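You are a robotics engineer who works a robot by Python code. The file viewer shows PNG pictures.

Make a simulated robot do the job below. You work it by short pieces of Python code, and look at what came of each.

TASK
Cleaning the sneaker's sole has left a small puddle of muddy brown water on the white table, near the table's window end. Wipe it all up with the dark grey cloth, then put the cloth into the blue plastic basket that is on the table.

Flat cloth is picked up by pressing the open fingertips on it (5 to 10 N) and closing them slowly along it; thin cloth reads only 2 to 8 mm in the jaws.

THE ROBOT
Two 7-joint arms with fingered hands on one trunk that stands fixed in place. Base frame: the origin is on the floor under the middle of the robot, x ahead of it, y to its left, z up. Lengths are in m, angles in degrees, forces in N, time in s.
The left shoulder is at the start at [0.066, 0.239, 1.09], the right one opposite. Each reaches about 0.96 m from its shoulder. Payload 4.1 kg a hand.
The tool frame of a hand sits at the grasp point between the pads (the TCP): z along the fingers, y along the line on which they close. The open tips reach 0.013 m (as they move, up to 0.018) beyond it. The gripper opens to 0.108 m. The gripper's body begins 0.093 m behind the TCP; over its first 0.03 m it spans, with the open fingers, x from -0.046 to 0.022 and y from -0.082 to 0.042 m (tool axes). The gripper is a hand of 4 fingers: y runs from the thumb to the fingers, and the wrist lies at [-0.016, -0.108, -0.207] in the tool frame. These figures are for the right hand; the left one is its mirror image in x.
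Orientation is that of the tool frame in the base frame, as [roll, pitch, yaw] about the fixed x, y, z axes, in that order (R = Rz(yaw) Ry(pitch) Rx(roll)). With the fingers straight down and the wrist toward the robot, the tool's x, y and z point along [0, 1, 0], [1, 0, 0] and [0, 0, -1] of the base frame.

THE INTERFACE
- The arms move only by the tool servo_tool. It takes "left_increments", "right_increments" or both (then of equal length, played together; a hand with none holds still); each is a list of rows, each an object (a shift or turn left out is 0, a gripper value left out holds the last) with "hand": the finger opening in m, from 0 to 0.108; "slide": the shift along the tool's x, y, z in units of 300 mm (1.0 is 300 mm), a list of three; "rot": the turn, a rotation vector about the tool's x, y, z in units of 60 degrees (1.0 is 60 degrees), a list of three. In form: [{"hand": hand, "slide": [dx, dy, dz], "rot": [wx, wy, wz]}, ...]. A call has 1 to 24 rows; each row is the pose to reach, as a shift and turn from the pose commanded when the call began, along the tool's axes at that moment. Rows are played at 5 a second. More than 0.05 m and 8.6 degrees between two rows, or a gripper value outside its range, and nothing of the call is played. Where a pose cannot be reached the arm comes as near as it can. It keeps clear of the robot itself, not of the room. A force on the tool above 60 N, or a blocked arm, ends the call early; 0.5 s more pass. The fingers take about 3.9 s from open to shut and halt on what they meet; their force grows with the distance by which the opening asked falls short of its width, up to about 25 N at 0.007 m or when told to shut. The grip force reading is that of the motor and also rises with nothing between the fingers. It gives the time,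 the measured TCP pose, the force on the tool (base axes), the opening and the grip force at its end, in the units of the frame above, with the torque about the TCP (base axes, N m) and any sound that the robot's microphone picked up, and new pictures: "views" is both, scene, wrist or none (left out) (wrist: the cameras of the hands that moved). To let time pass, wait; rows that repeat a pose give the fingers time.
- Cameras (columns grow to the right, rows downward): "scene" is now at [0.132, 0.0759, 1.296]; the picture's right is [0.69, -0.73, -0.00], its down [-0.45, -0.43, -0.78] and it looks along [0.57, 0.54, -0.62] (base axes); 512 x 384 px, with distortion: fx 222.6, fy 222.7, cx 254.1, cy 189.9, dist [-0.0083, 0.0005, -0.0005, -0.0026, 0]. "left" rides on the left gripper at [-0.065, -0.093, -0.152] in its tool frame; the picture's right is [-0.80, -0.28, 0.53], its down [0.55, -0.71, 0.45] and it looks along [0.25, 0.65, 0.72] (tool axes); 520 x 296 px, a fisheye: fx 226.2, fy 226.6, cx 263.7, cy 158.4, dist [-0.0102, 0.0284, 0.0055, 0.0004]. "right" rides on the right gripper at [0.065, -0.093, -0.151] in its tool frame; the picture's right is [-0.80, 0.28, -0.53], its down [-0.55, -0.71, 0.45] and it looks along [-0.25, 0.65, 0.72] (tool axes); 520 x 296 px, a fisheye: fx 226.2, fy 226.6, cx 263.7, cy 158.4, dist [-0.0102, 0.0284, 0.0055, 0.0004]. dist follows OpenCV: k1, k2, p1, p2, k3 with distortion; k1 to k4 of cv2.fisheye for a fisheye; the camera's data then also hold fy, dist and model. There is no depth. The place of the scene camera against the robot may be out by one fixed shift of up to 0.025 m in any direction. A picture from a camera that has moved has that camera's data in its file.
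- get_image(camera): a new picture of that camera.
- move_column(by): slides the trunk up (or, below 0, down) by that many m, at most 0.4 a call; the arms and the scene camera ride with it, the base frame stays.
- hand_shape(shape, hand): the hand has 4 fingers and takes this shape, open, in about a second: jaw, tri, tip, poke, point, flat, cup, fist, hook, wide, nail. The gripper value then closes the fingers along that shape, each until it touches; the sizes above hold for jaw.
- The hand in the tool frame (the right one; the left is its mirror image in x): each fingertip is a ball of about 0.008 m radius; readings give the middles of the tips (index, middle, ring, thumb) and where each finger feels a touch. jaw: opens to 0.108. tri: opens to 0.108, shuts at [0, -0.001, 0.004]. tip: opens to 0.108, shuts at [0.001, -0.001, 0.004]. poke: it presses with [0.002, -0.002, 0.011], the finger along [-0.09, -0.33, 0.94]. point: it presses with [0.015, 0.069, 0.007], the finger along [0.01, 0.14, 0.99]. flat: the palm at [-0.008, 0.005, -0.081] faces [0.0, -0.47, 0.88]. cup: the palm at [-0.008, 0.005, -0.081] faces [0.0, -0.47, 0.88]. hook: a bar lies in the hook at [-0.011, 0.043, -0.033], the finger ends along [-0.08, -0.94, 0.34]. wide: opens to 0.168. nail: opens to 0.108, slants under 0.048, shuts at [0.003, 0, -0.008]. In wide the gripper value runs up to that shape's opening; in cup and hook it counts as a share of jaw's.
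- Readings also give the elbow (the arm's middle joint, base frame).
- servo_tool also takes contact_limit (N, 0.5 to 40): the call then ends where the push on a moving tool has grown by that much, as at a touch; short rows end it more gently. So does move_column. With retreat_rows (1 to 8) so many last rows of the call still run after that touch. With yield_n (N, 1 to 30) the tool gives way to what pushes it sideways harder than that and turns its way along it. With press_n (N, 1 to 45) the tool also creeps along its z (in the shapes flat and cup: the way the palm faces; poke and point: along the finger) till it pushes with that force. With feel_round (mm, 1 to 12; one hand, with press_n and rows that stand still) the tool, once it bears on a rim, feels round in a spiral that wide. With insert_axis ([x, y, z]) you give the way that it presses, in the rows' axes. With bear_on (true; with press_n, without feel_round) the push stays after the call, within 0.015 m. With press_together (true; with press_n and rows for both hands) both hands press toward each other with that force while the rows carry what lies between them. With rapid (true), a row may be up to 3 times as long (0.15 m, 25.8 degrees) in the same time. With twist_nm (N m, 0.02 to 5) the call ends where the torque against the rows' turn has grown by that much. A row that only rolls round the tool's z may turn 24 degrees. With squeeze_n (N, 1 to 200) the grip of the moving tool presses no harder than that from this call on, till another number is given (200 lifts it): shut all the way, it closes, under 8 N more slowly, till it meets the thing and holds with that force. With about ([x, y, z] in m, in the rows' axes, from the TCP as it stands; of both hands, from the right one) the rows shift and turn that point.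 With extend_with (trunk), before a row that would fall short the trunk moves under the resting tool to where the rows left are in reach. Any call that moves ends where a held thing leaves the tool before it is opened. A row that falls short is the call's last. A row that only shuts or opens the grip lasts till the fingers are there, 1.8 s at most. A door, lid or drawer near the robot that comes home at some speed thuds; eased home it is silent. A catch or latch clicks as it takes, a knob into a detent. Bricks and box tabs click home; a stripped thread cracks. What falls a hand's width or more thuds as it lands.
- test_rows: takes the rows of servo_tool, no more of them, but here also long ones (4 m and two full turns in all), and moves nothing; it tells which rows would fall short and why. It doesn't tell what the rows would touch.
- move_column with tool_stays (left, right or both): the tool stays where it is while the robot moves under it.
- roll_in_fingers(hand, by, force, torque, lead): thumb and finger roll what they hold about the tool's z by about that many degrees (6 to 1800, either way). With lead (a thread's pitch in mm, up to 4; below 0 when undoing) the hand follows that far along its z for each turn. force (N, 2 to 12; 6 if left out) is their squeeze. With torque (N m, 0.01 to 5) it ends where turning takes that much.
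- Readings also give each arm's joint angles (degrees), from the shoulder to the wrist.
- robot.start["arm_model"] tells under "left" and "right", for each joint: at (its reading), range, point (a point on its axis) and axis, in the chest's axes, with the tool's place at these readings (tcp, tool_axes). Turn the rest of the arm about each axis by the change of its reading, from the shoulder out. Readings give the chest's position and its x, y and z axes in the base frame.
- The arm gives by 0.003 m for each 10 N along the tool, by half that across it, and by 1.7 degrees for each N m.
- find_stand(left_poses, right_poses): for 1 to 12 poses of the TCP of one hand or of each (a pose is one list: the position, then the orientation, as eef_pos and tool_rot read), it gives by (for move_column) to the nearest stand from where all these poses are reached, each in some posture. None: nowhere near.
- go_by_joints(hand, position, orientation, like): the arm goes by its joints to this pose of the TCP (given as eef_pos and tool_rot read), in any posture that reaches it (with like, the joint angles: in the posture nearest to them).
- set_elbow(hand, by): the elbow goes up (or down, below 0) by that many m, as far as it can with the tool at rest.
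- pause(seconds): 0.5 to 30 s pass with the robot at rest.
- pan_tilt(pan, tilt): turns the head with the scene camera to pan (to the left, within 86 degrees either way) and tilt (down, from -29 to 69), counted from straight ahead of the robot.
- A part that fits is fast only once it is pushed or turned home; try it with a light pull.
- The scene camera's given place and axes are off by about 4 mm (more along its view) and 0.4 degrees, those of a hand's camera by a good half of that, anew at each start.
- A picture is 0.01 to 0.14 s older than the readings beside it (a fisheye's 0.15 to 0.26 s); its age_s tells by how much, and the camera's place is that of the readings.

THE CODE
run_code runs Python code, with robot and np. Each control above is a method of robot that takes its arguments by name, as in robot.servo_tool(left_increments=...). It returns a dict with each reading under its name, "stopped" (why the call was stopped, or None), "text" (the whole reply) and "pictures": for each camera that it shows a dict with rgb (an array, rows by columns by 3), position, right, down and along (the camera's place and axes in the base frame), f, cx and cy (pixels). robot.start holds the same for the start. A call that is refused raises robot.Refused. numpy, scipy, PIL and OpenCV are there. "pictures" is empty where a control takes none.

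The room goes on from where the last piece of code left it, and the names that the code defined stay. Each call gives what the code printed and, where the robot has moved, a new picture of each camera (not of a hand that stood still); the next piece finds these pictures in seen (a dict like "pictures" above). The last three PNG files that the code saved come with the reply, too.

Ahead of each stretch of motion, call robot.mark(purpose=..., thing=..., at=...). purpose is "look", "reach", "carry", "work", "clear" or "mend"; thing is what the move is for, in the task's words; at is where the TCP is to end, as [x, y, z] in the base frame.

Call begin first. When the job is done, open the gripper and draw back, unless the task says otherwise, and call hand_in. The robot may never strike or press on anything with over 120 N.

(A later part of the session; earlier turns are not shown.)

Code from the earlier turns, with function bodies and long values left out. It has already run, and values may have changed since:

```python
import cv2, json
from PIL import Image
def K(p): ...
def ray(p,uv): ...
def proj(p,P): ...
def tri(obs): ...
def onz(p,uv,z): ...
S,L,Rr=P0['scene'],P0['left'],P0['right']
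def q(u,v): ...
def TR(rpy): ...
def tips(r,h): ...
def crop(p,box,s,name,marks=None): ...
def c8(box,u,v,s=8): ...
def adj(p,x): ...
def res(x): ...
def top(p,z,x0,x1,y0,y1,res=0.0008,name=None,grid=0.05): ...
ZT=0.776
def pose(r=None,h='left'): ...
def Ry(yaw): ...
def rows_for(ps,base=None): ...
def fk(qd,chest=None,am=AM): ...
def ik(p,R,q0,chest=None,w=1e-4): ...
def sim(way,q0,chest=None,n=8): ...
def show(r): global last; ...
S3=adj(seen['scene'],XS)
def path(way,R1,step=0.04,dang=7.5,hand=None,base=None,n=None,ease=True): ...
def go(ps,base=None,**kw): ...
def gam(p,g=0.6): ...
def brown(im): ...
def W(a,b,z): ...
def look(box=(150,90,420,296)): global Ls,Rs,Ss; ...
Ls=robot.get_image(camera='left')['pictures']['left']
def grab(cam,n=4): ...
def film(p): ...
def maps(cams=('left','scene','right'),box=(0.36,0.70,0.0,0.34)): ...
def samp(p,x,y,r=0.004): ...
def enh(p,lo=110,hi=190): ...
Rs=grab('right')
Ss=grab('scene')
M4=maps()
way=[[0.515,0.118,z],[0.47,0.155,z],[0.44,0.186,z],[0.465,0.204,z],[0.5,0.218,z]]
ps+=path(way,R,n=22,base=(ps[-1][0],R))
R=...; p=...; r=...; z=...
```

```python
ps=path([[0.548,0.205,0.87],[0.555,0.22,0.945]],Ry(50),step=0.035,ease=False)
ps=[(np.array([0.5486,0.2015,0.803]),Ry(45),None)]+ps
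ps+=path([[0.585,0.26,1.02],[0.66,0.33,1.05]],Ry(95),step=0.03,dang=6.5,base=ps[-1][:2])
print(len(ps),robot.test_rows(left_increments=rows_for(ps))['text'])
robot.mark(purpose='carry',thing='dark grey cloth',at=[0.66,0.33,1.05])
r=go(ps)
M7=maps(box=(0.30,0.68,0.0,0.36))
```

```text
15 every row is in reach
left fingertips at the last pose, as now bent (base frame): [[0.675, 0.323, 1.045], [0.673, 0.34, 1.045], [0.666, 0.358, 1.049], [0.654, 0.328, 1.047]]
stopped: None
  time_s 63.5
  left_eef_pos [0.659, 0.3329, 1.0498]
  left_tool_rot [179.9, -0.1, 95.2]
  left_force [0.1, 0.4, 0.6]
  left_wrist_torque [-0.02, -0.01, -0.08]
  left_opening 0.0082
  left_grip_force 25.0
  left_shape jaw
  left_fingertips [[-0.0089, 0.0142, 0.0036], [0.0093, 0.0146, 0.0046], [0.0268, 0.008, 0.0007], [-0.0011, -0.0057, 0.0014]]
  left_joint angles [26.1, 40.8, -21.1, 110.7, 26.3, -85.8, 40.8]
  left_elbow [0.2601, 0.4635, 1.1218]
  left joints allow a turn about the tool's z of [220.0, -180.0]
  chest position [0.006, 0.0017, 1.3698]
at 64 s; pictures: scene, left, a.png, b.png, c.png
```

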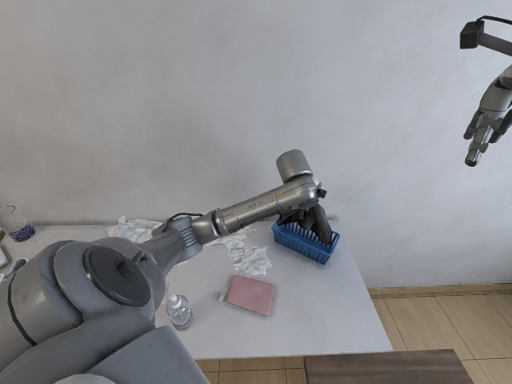

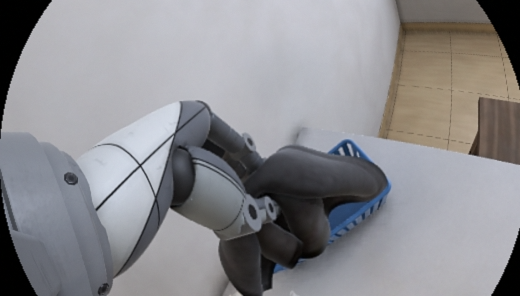

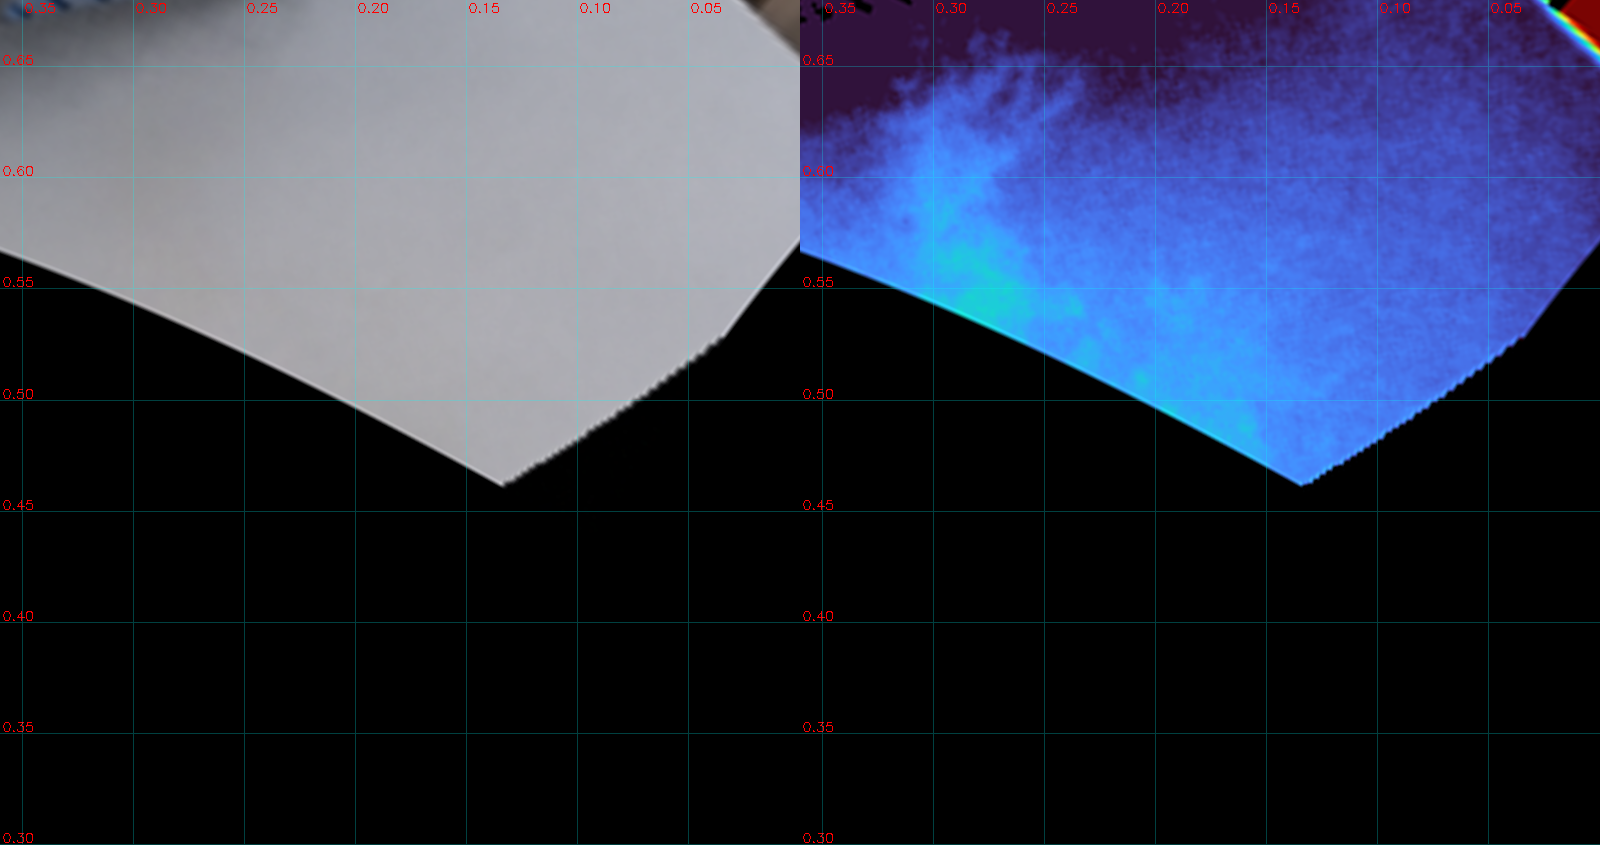

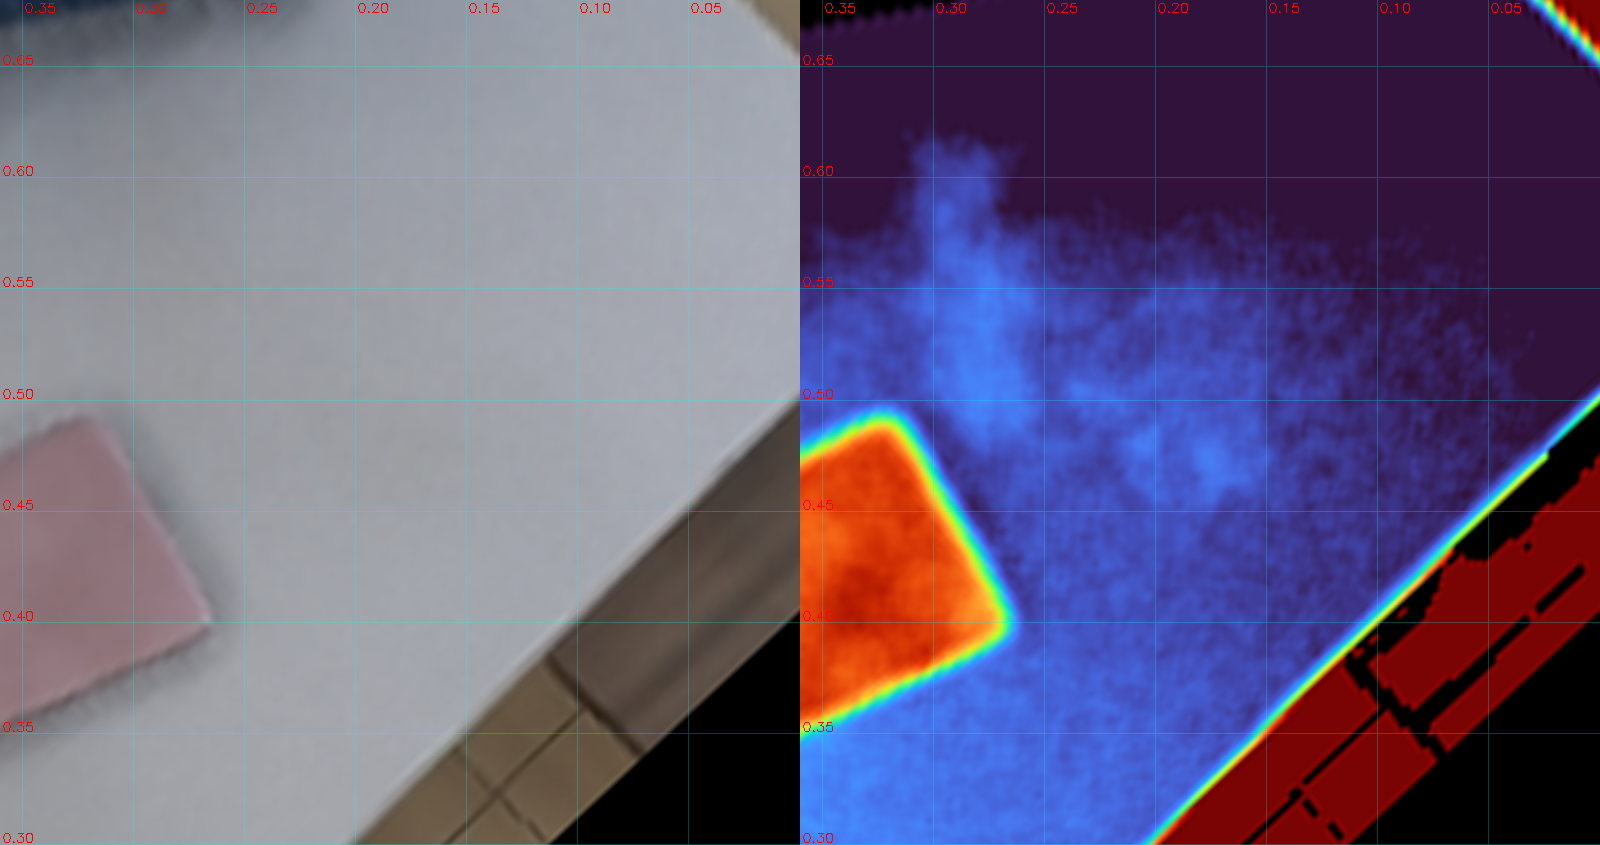

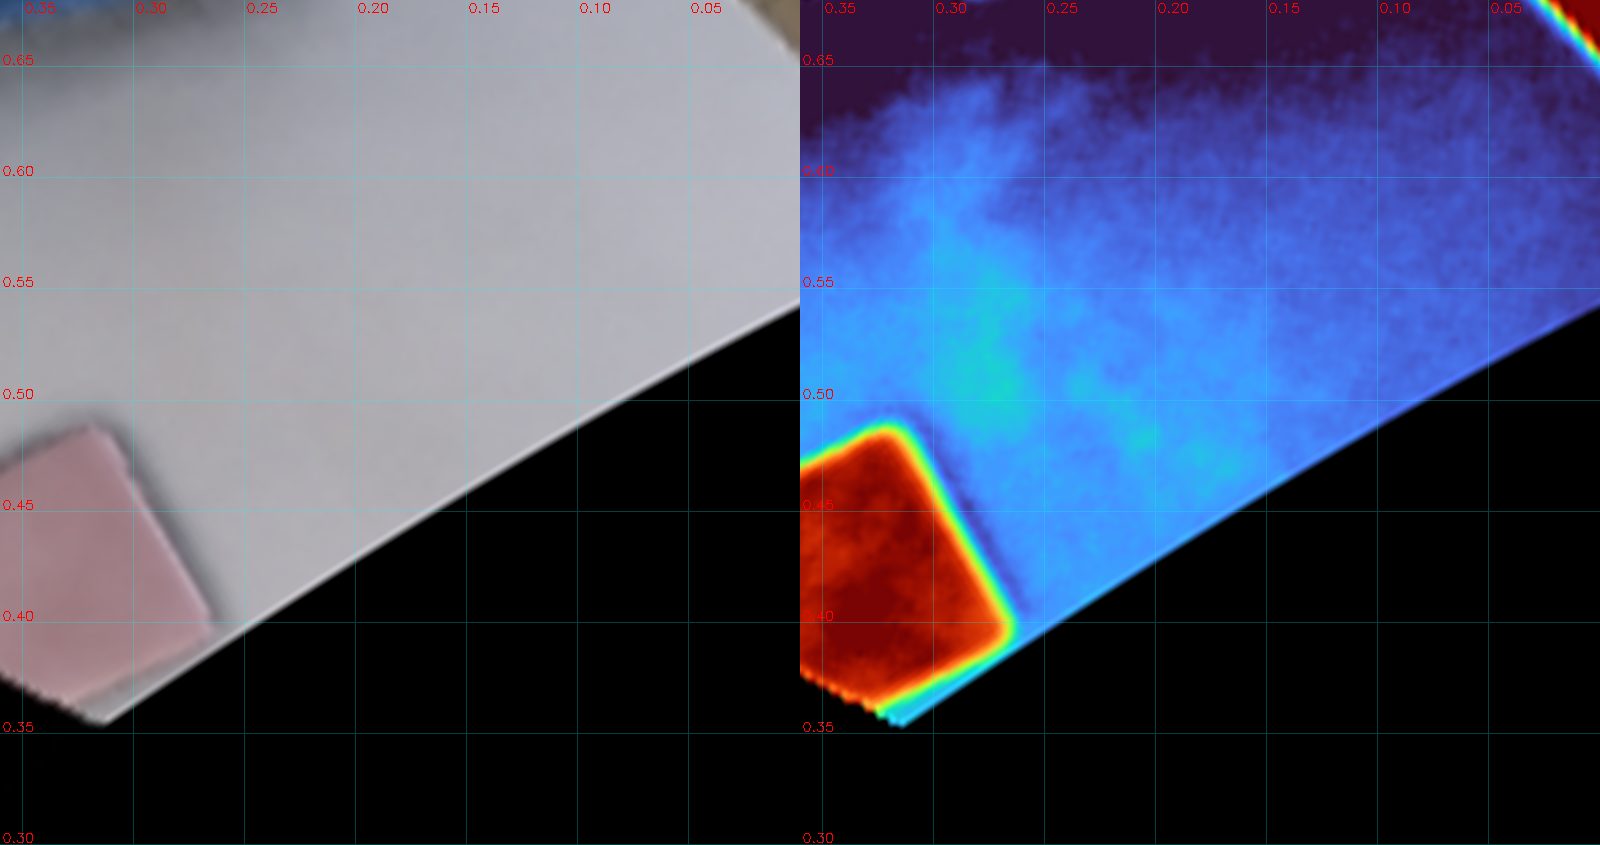

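```python
def topf(p,box,res=0.0006):
    o=dict(p);o['rgb']=p.get('f32',p['rgb'].astype(np.float32));return top(o,ZT,*box,res=res,grid=0)
def hc(p,box=(0.38,0.64,0.06,0.33)):
    a=topf(p,box);m=(a[...,2]>125)&(np.abs(a[...,0]-a[...,2])<22);m=cv2.erode(m.astype(np.uint8),np.ones((15,15)))>0
    I,J=np.mgrid[:a.shape[0],:a.shape[1]]/400.;B=np.stack([I*0+1,I,J,I*I,I*J,J*J],-1)
    c=np.linalg.lstsq(B[m],a[m],rcond=None)[0];return np.clip(128+(a/(B@c)-1)*1600,0,255).astype(np.uint8)
Image.fromarray(np.vstack([np.hstack([hc(S3),hc(M4['scene']),hc(M7['scene'])]),np.hstack([hc(Rr),hc(M4['right']),hc(M7['right'])])])).save('a.png')
Image.fromarray(np.hstack([cv2.resize(gam(M7['scene'])['rgb'][170:280,255:355],None,fx=8,fy=8,interpolation=cv2.INTER_CUBIC),cv2.resize(gam(M7['right'])['rgb'][100:276,0:150],None,fx=5,fy=5,interpolation=cv2.INTER_CUBIC)])).save('b.png')
crop(gam(M7['left']),(180,80,420,296),5,'c.png')
```

```text
at 64 s; pictures: a.png, b.png, c.png
```

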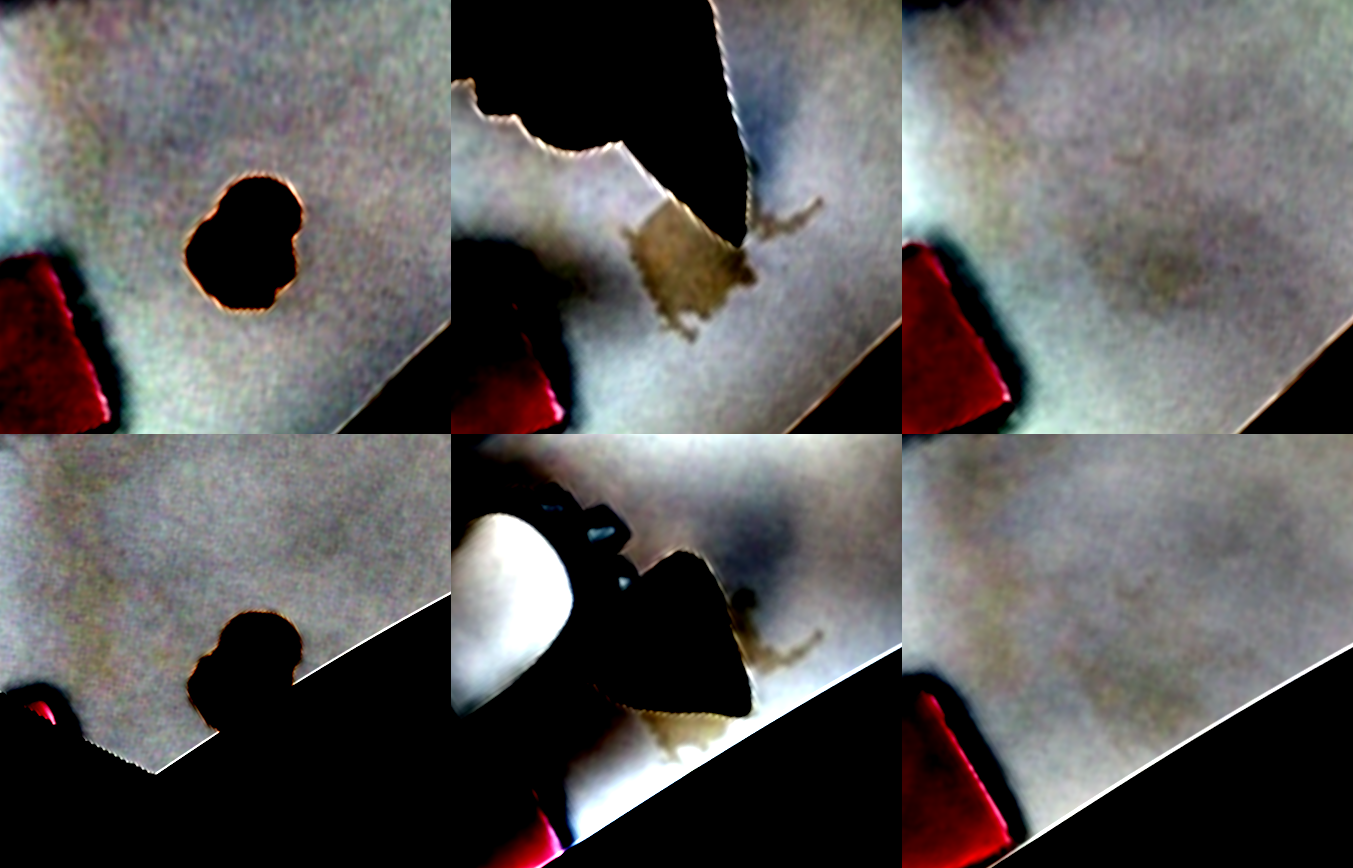

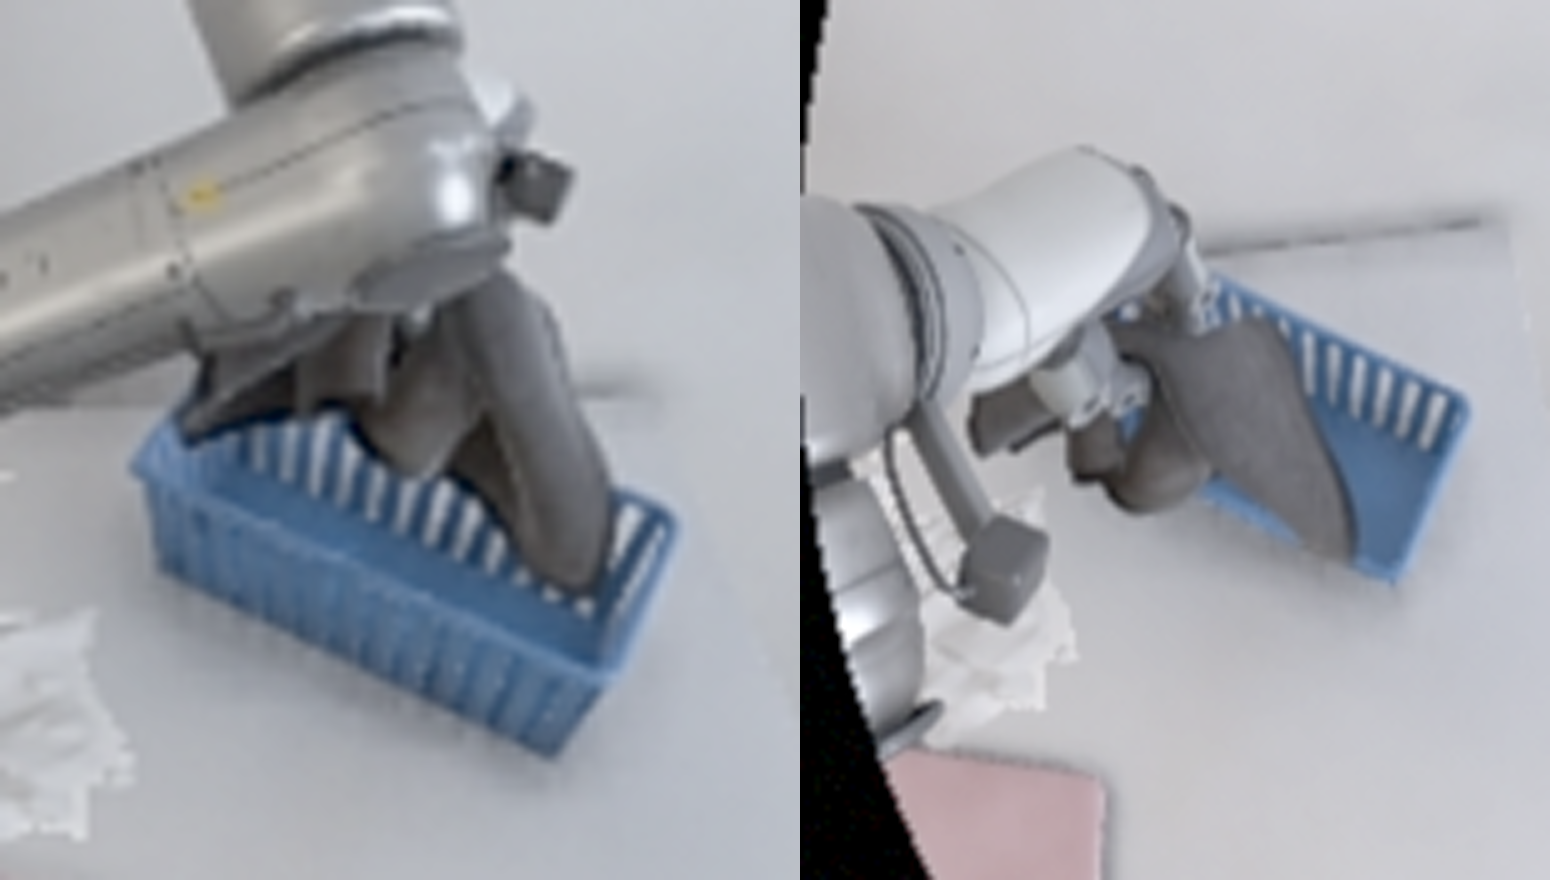

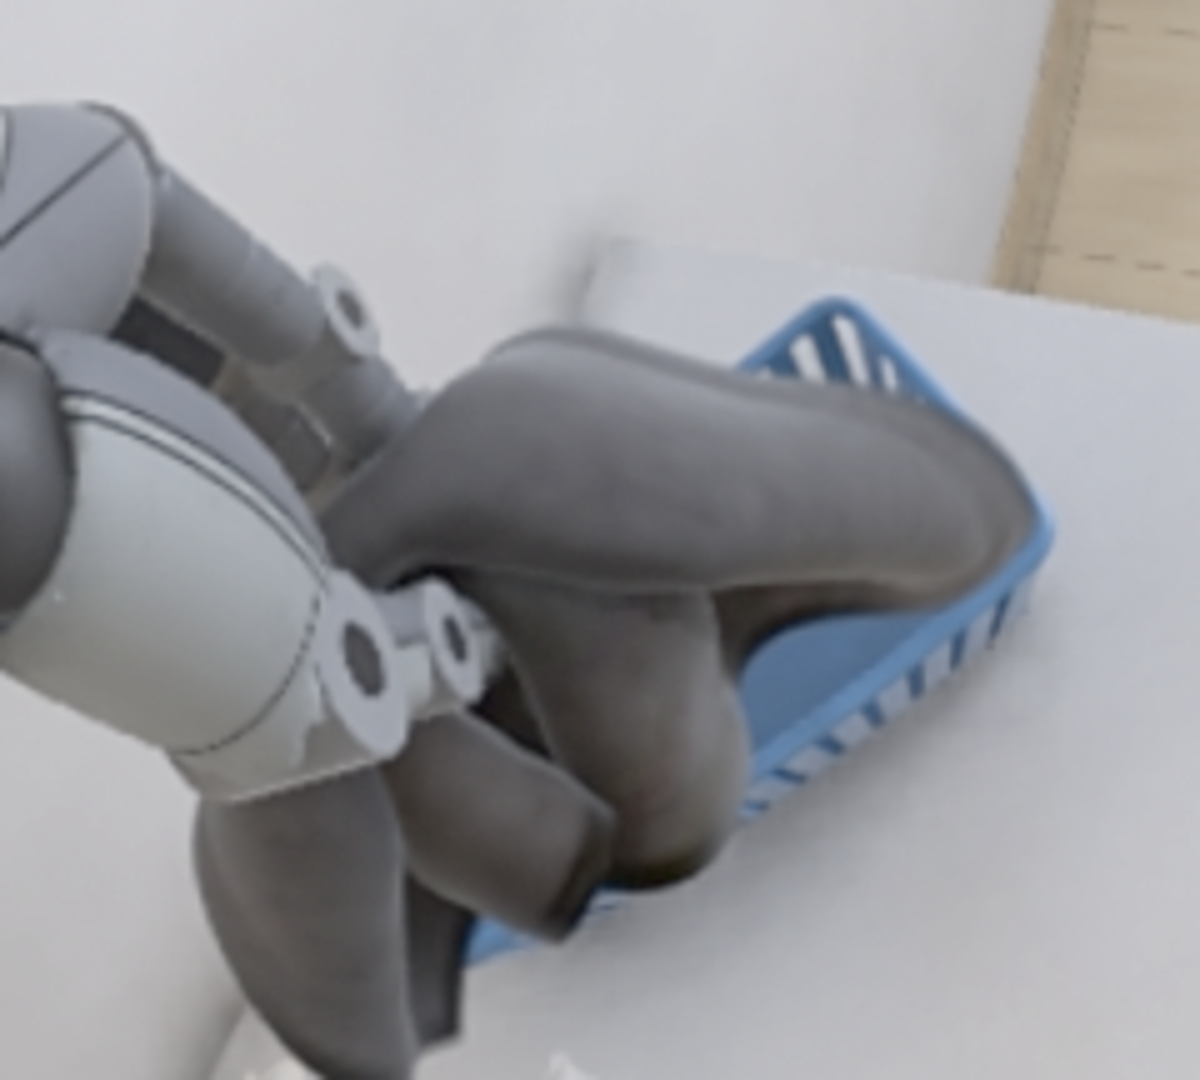

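```python
p,R=pose()
def o3(s=None,r=None,l=None):
    o=[]
    if s:o.append((M7['scene'],c8((255,170),*s)))
    if r:o.append((M7['right'],c8((0,100),*r,s=5)))
    if l:o.append((M7['left'],c8((180,80),*l,s=5)))
    return o
CP={}
for n,o in {'long':o3((585,588),(545,560),(1030,520)),'short':o3((190,440),(185,455),(460,1035)),'short2':o3((190,440),None,(460,1035)),'shortlobe':o3((205,375),(180,450),(400,1078)),'wet':o3((415,475),(340,512),(660,888)),'lobe2':o3((380,392),(305,480),(610,830)),'lobe2b':o3((300,405),(272,475),(560,938)),'bulge':o3((550,315),(475,322),(560,328))}.items():
    X,e=tri(o);CP[n]=R.T@(X-p);print(n,X,CP[n],np.round(e,4))
BK=np.array([[0.7541,0.4784,0.8643],[0.8013,0.2359,0.8675],[0.69,0.2134,0.8644],[0.6388,0.4569,0.8655]])
BC=BK.mean(0);ax=(BK[0]+BK[3]-BK[1]-BK[2]);print(BC,np.degrees(np.arctan2(ax[1],ax[0])),np.linalg.norm(ax)/2,np.linalg.norm(BK[0]-BK[3]))
print((proj(M7['left'],BK)-[180,80]+.5)*5)
```

```text
long [0.6657 0.2291 0.9401] [-0.1042 -0.003   0.1095] [0.0009 0.0007 0.0013]
short [0.5978 0.3975 0.9638] [ 0.0697 -0.0553  0.086 ] [0.0019 0.0085 0.0074]
short2 [0.6048 0.3999 0.9522] [ 0.0715 -0.0481  0.0976] [0.0013 0.0013]
shortlobe [0.5916 0.3842 1.0117] [ 0.0571 -0.0625  0.0381] [0.0044 0.0006 0.0041]
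wet [0.6139 0.3073 1.0067] [-0.0215 -0.0473  0.043 ] [0.0131 0.0022 0.0139]
lobe2 [0.6154 0.3169 1.0364] [-0.012  -0.0449  0.0133] [0.0005 0.0007 0.0012]
lobe2b [0.6091 0.345  1.0082] [ 0.0165 -0.0487  0.0415] [0.005  0.0021 0.0029]
bulge [0.7203 0.3    1.0228] [-0.0384  0.058   0.027 ] [0.0047 0.0059 0.0013]
[0.721  0.3461 0.8654] 101.44589752376623 0.24793293952196024 0.11729356333576021
[[ 315.019   704.9318]
 [ 838.9834  292.4404]
 [1054.0195  522.9573]
 [ 422.875   979.3752]]
at 64 s; pictures: none, as the robot has not moved
```

```python
ad=np.array([-0.198,0.98,0]);bd=np.array([0.98,0.198,0])
def B(a,b,z): return np.r_[(BC+a*ad+b*bd)[:2],z]
robot.mark(purpose='carry',thing='dark grey cloth',at=[float(x) for x in B(0.012,0,0.83)])
r=go(path([B(0.008,0.006,1.015),B(0.008,0.014,0.97),B(0.008,0.012,0.91)],Ry(86),step=0.02))
def look2():
    global Ls,Ss,Rs
    Ls,Ss,Rs=grab('left',2),grab('scene',2),grab('right',2)
    Image.fromarray(np.hstack([cv2.resize(gam(Ss)['rgb'][170:280,255:355],None,fx=8,fy=8,interpolation=cv2.INTER_CUBIC),cv2.resize(gam(Rs)['rgb'][125:235,35:145],None,fx=8,fy=8,interpolation=cv2.INTER_CUBIC)])).save('b.png')
    crop(gam(Ls),(160,60,460,296),4,'c.png')
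look2()
```

```text
stopped: None
  time_s 68.1
  left_eef_pos [0.7314, 0.3548, 0.91]
  left_tool_rot [-179.8, -0.2, 86.1]
  left_force [-0.2, -0.4, -0.6]
  left_wrist_torque [-0.03, 0.0, -0.04]
  left_opening 0.0082
  left_grip_force 25.2
  left_shape jaw
  left_fingertips [[-0.0092, 0.0145, 0.0046], [0.0093, 0.0146, 0.0046], [0.0268, 0.008, 0.0007], [-0.0011, -0.0057, 0.0014]]
  left_joint angles [29.1, 35.3, -26.6, 80.6, 29.7, -58.8, 23.4]
  left_elbow [0.2818, 0.4317, 1.1106]
  left joints allow a turn about the tool's z of [70.0, -110.0]
  chest position [0.0063, 0.0016, 1.3698]
at 69 s; pictures: scene, left, b.png, c.png
```

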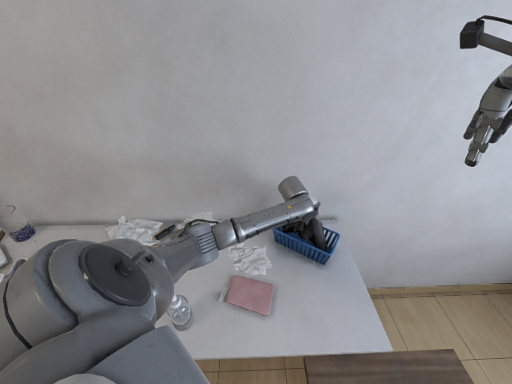

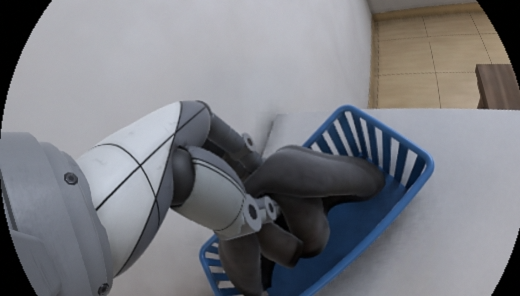

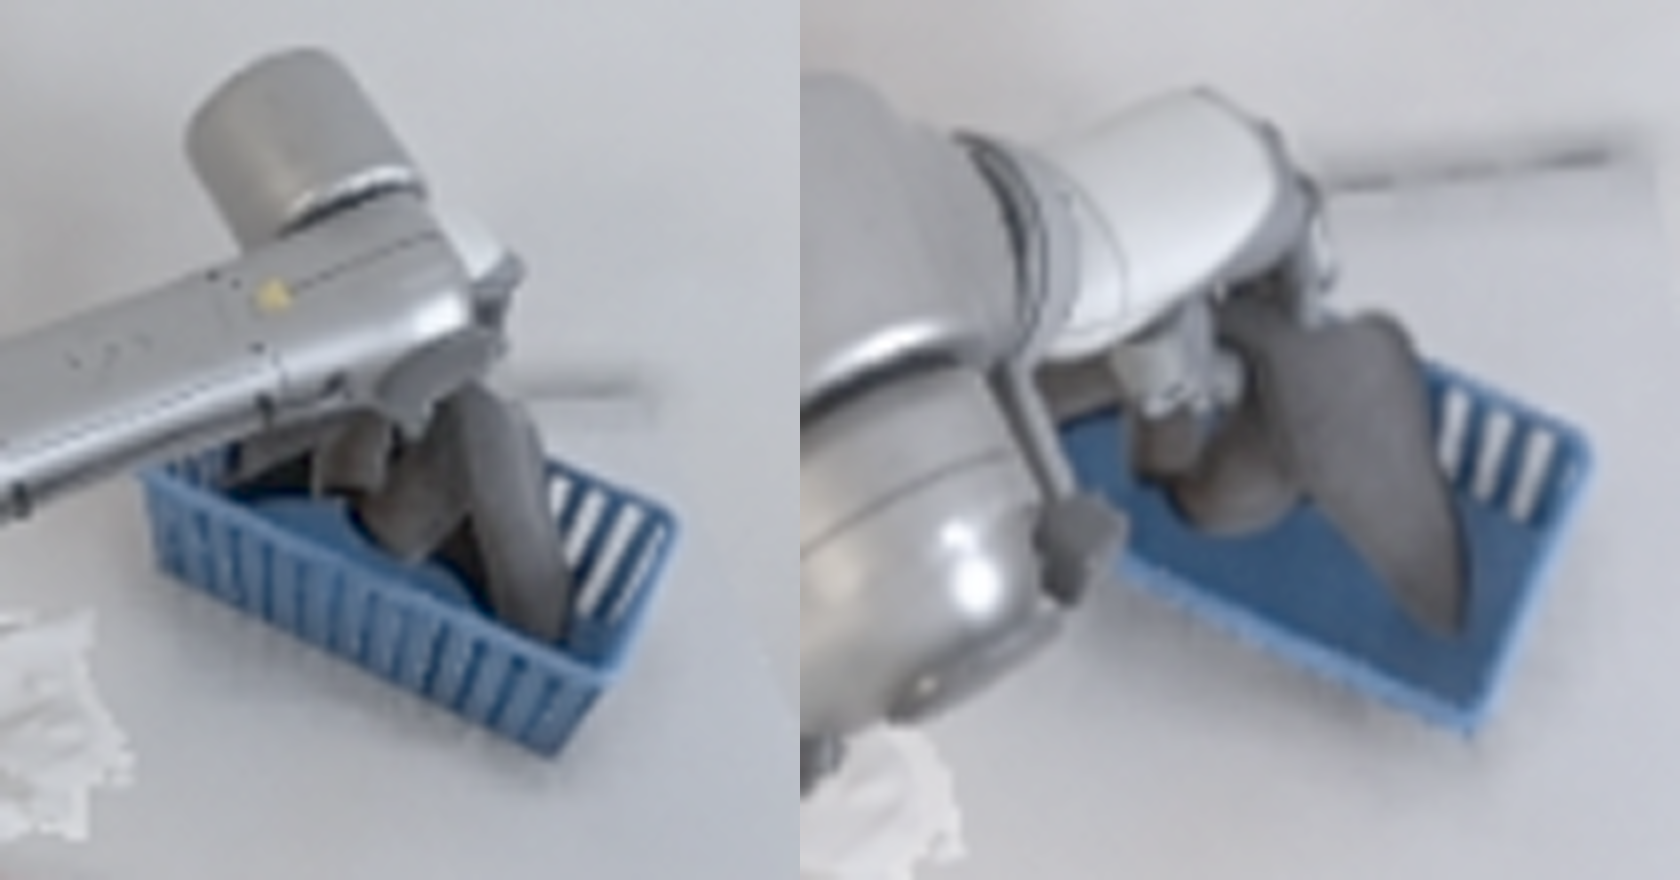

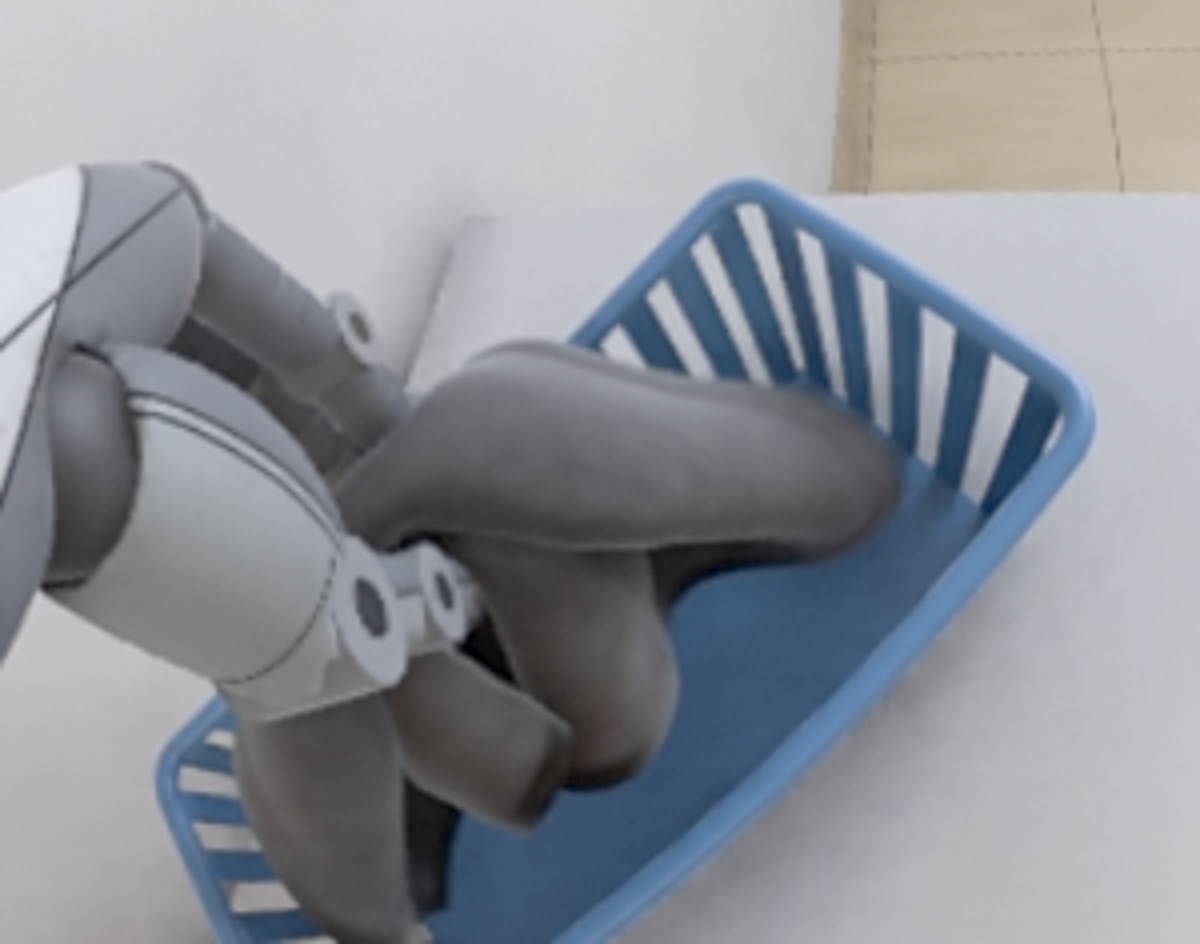

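```python
robot.mark(purpose='carry',thing='dark grey cloth',at=[float(x) for x in B(0.016,-0.003,0.832)])
r=go(path([B(0.01,0.0,0.89),B(0.014,-0.003,0.86),B(0.016,-0.003,0.832)],Ry(91),step=0.012,ease=False),contact_limit=5)
look2()
M8={c:grab(c) for c in('scene','right')}
Image.fromarray(np.vstack([np.hstack([hc(M7['scene']),hc(M8['scene'])]),np.hstack([hc(M7['right']),hc(M8['right'])])])).save('a.png')
```

```text
stopped: None
  time_s 72.6
  left_eef_pos [0.7151, 0.3615, 0.8317]
  left_tool_rot [-179.8, -0.1, 90.6]
  left_force [0.9, 0.5, 0.3]
  left_wrist_torque [0.01, 0.02, -0.02]
  left_opening 0.0082
  left_grip_force 25.0
  left_shape jaw
  left_fingertips [[-0.0092, 0.0142, 0.004], [0.0093, 0.0146, 0.0046], [0.0268, 0.008, 0.0007], [-0.0011, -0.0057, 0.0014]]
  left_joint angles [25.4, 30.6, -26.8, 72.2, 22.8, -50.2, 26.5]
  left_elbow [0.2651, 0.4068, 1.0819]
  left joints allow a turn about the tool's z of [70.0, -100.0]
  chest position [0.0061, 0.0015, 1.3698]
at 73 s; pictures: scene, left, b.png, c.png, a.png
```

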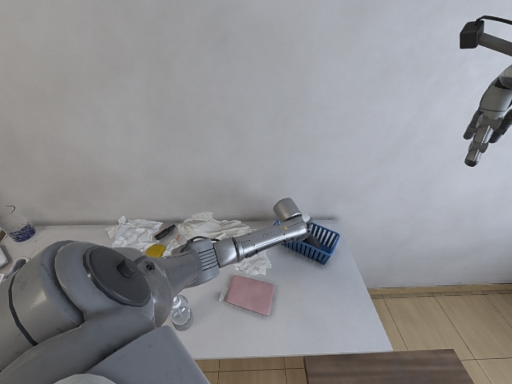

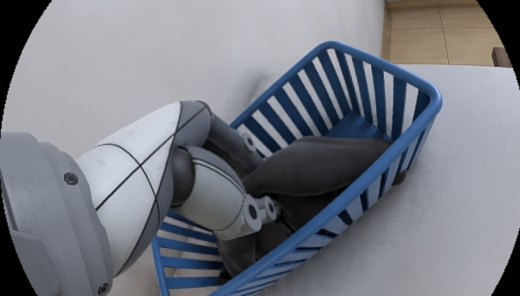

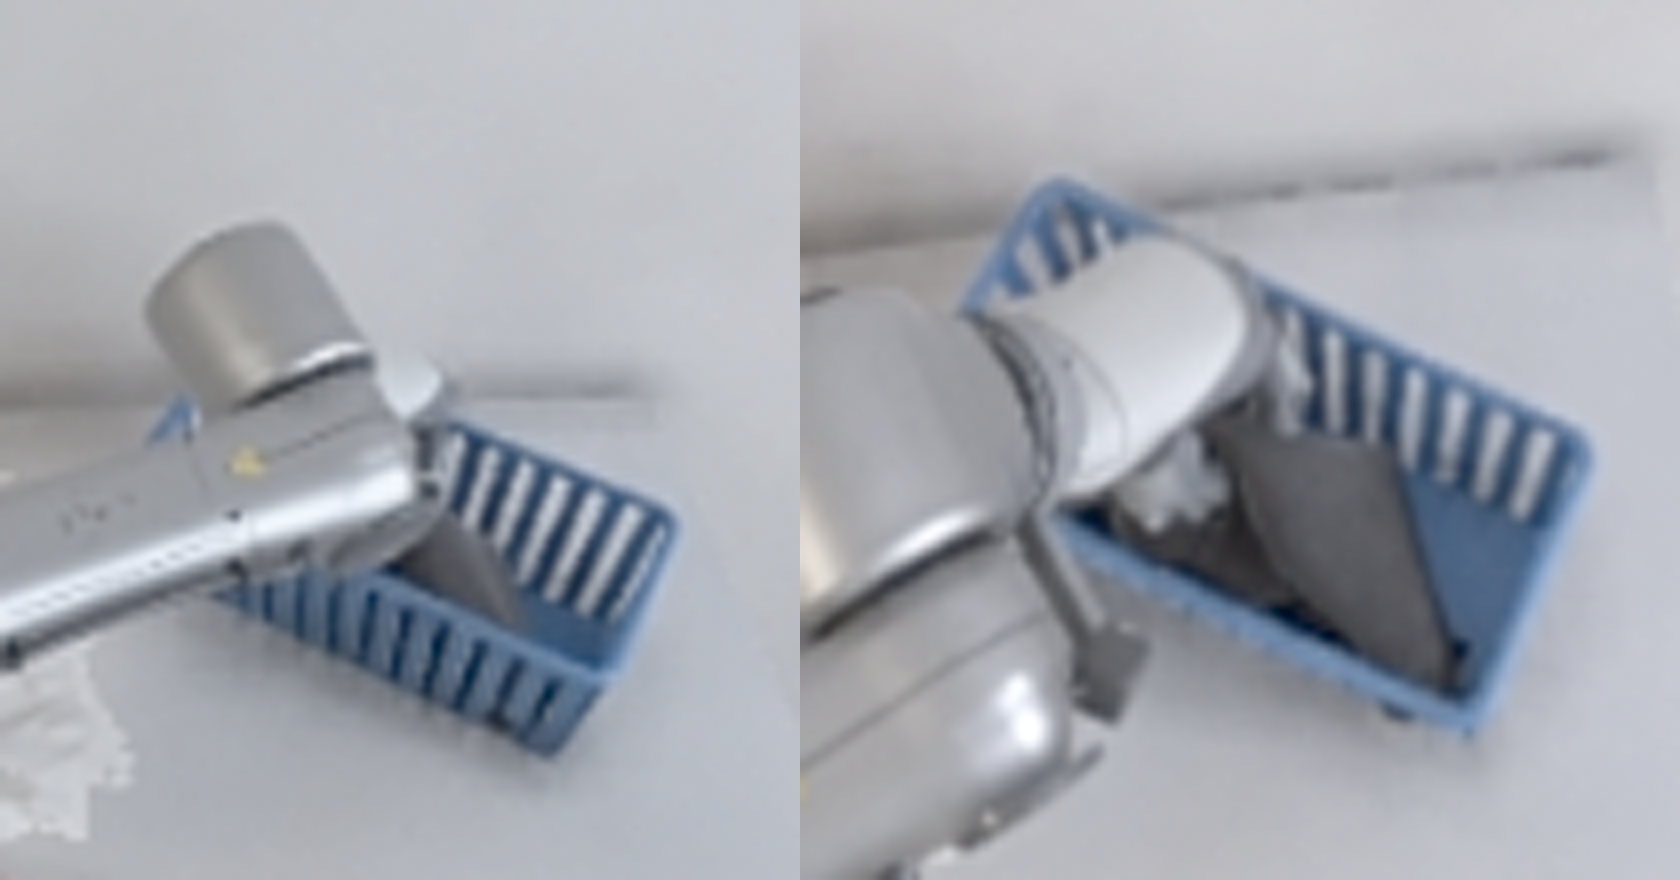

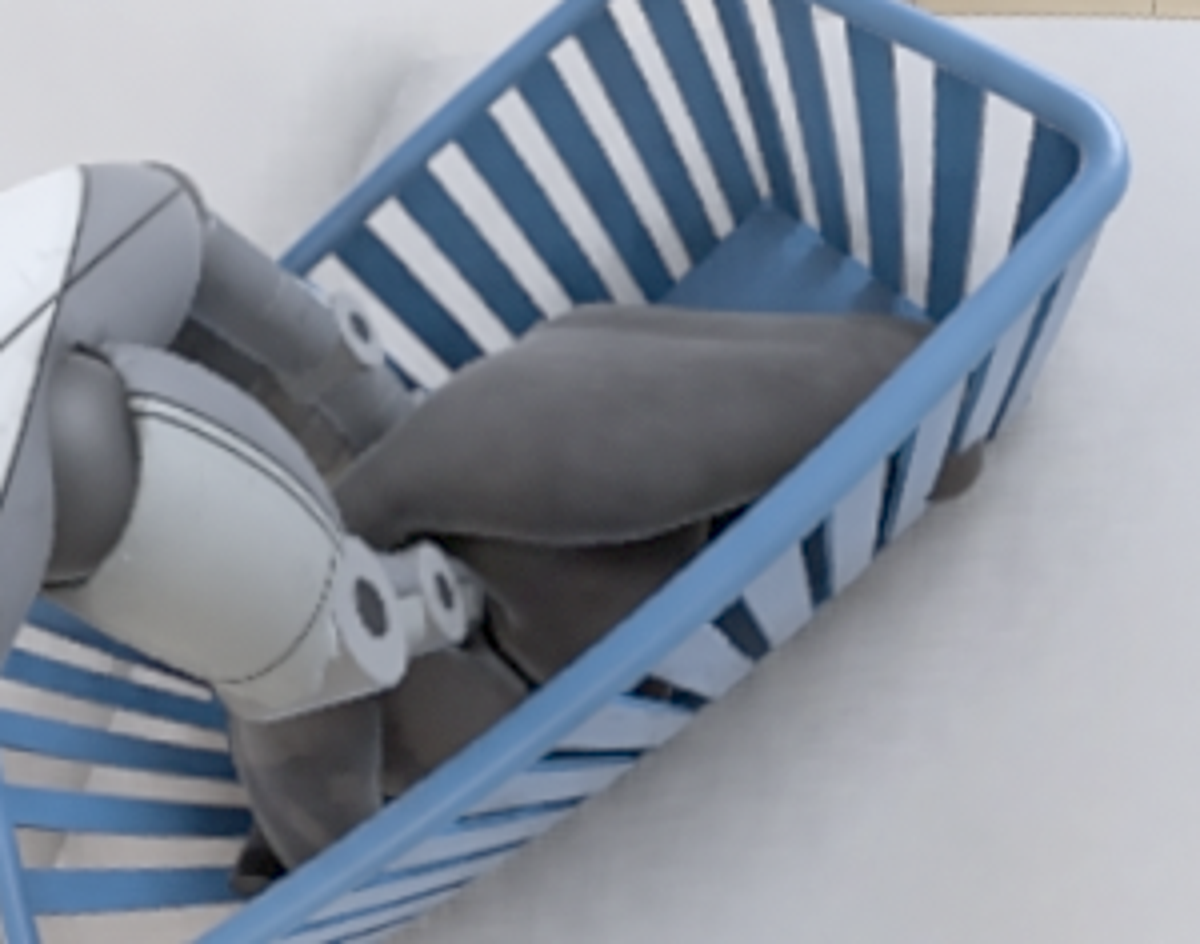

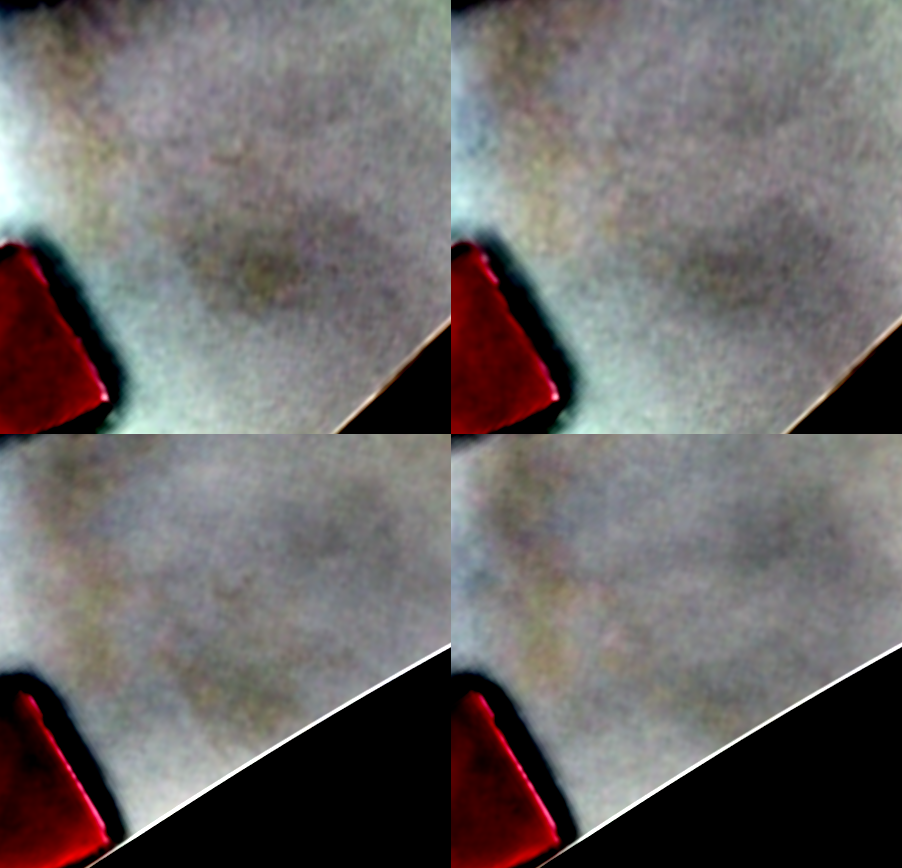

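```python
p,R=pose()
robot.mark(purpose='clear',thing='dark grey cloth',at=[0.685,0.36,1.02])
ps=[(p,R,0.042)]
for dz,dx,h in [(0.006,0,0.046),(0.018,0,0.05),(0.034,0,0.055),(0.052,0,0.061),(0.072,0,0.067),(0.094,0,0.073),(0.117,-0.004,0.079),(0.139,-0.010,0.085),(0.158,-0.017,0.091),(0.173,-0.023,0.097),(0.183,-0.028,0.103),(0.188,-0.03,0.108)]:
    ps.append((p+[dx,0,dz],R,h))
r=go(ps)
look2()
_=top(Ss,ZT,0.05,0.95,-0.15,0.95,name='a.png')
```

```text
stopped: None
  time_s 77.9
  left_eef_pos [0.6837, 0.3603, 1.017]
  left_tool_rot [-179.8, -0.1, 90.7]
  left_force [0.3, 0.8, -0.9]
  left_wrist_torque [0.0, 0.03, -0.03]
  left_opening 0.0761
  left_grip_force 0.1
  left_shape jaw
  left_fingertips [[-0.0089, 0.0502, 0.0049], [0.0097, 0.0363, 0.005], [0.0276, 0.0466, 0.0016], [0.0014, -0.0194, 0.0027]]
  left_touch [None, [0.011, 0.0662, -0.0378], [0.0307, 0.0626, -0.039], [-0.002, -0.0424, -0.0324]]
  left_joint angles [26.0, 41.4, -20.1, 102.2, 30.1, -76.9, 32.1]
  left_elbow [0.2632, 0.4681, 1.1216]
  left joints allow a turn about the tool's z of [140.0, -160.0]
  chest position [0.0063, 0.0019, 1.3694]
at 79 s; pictures: scene, left, b.png, c.png, a.png
```

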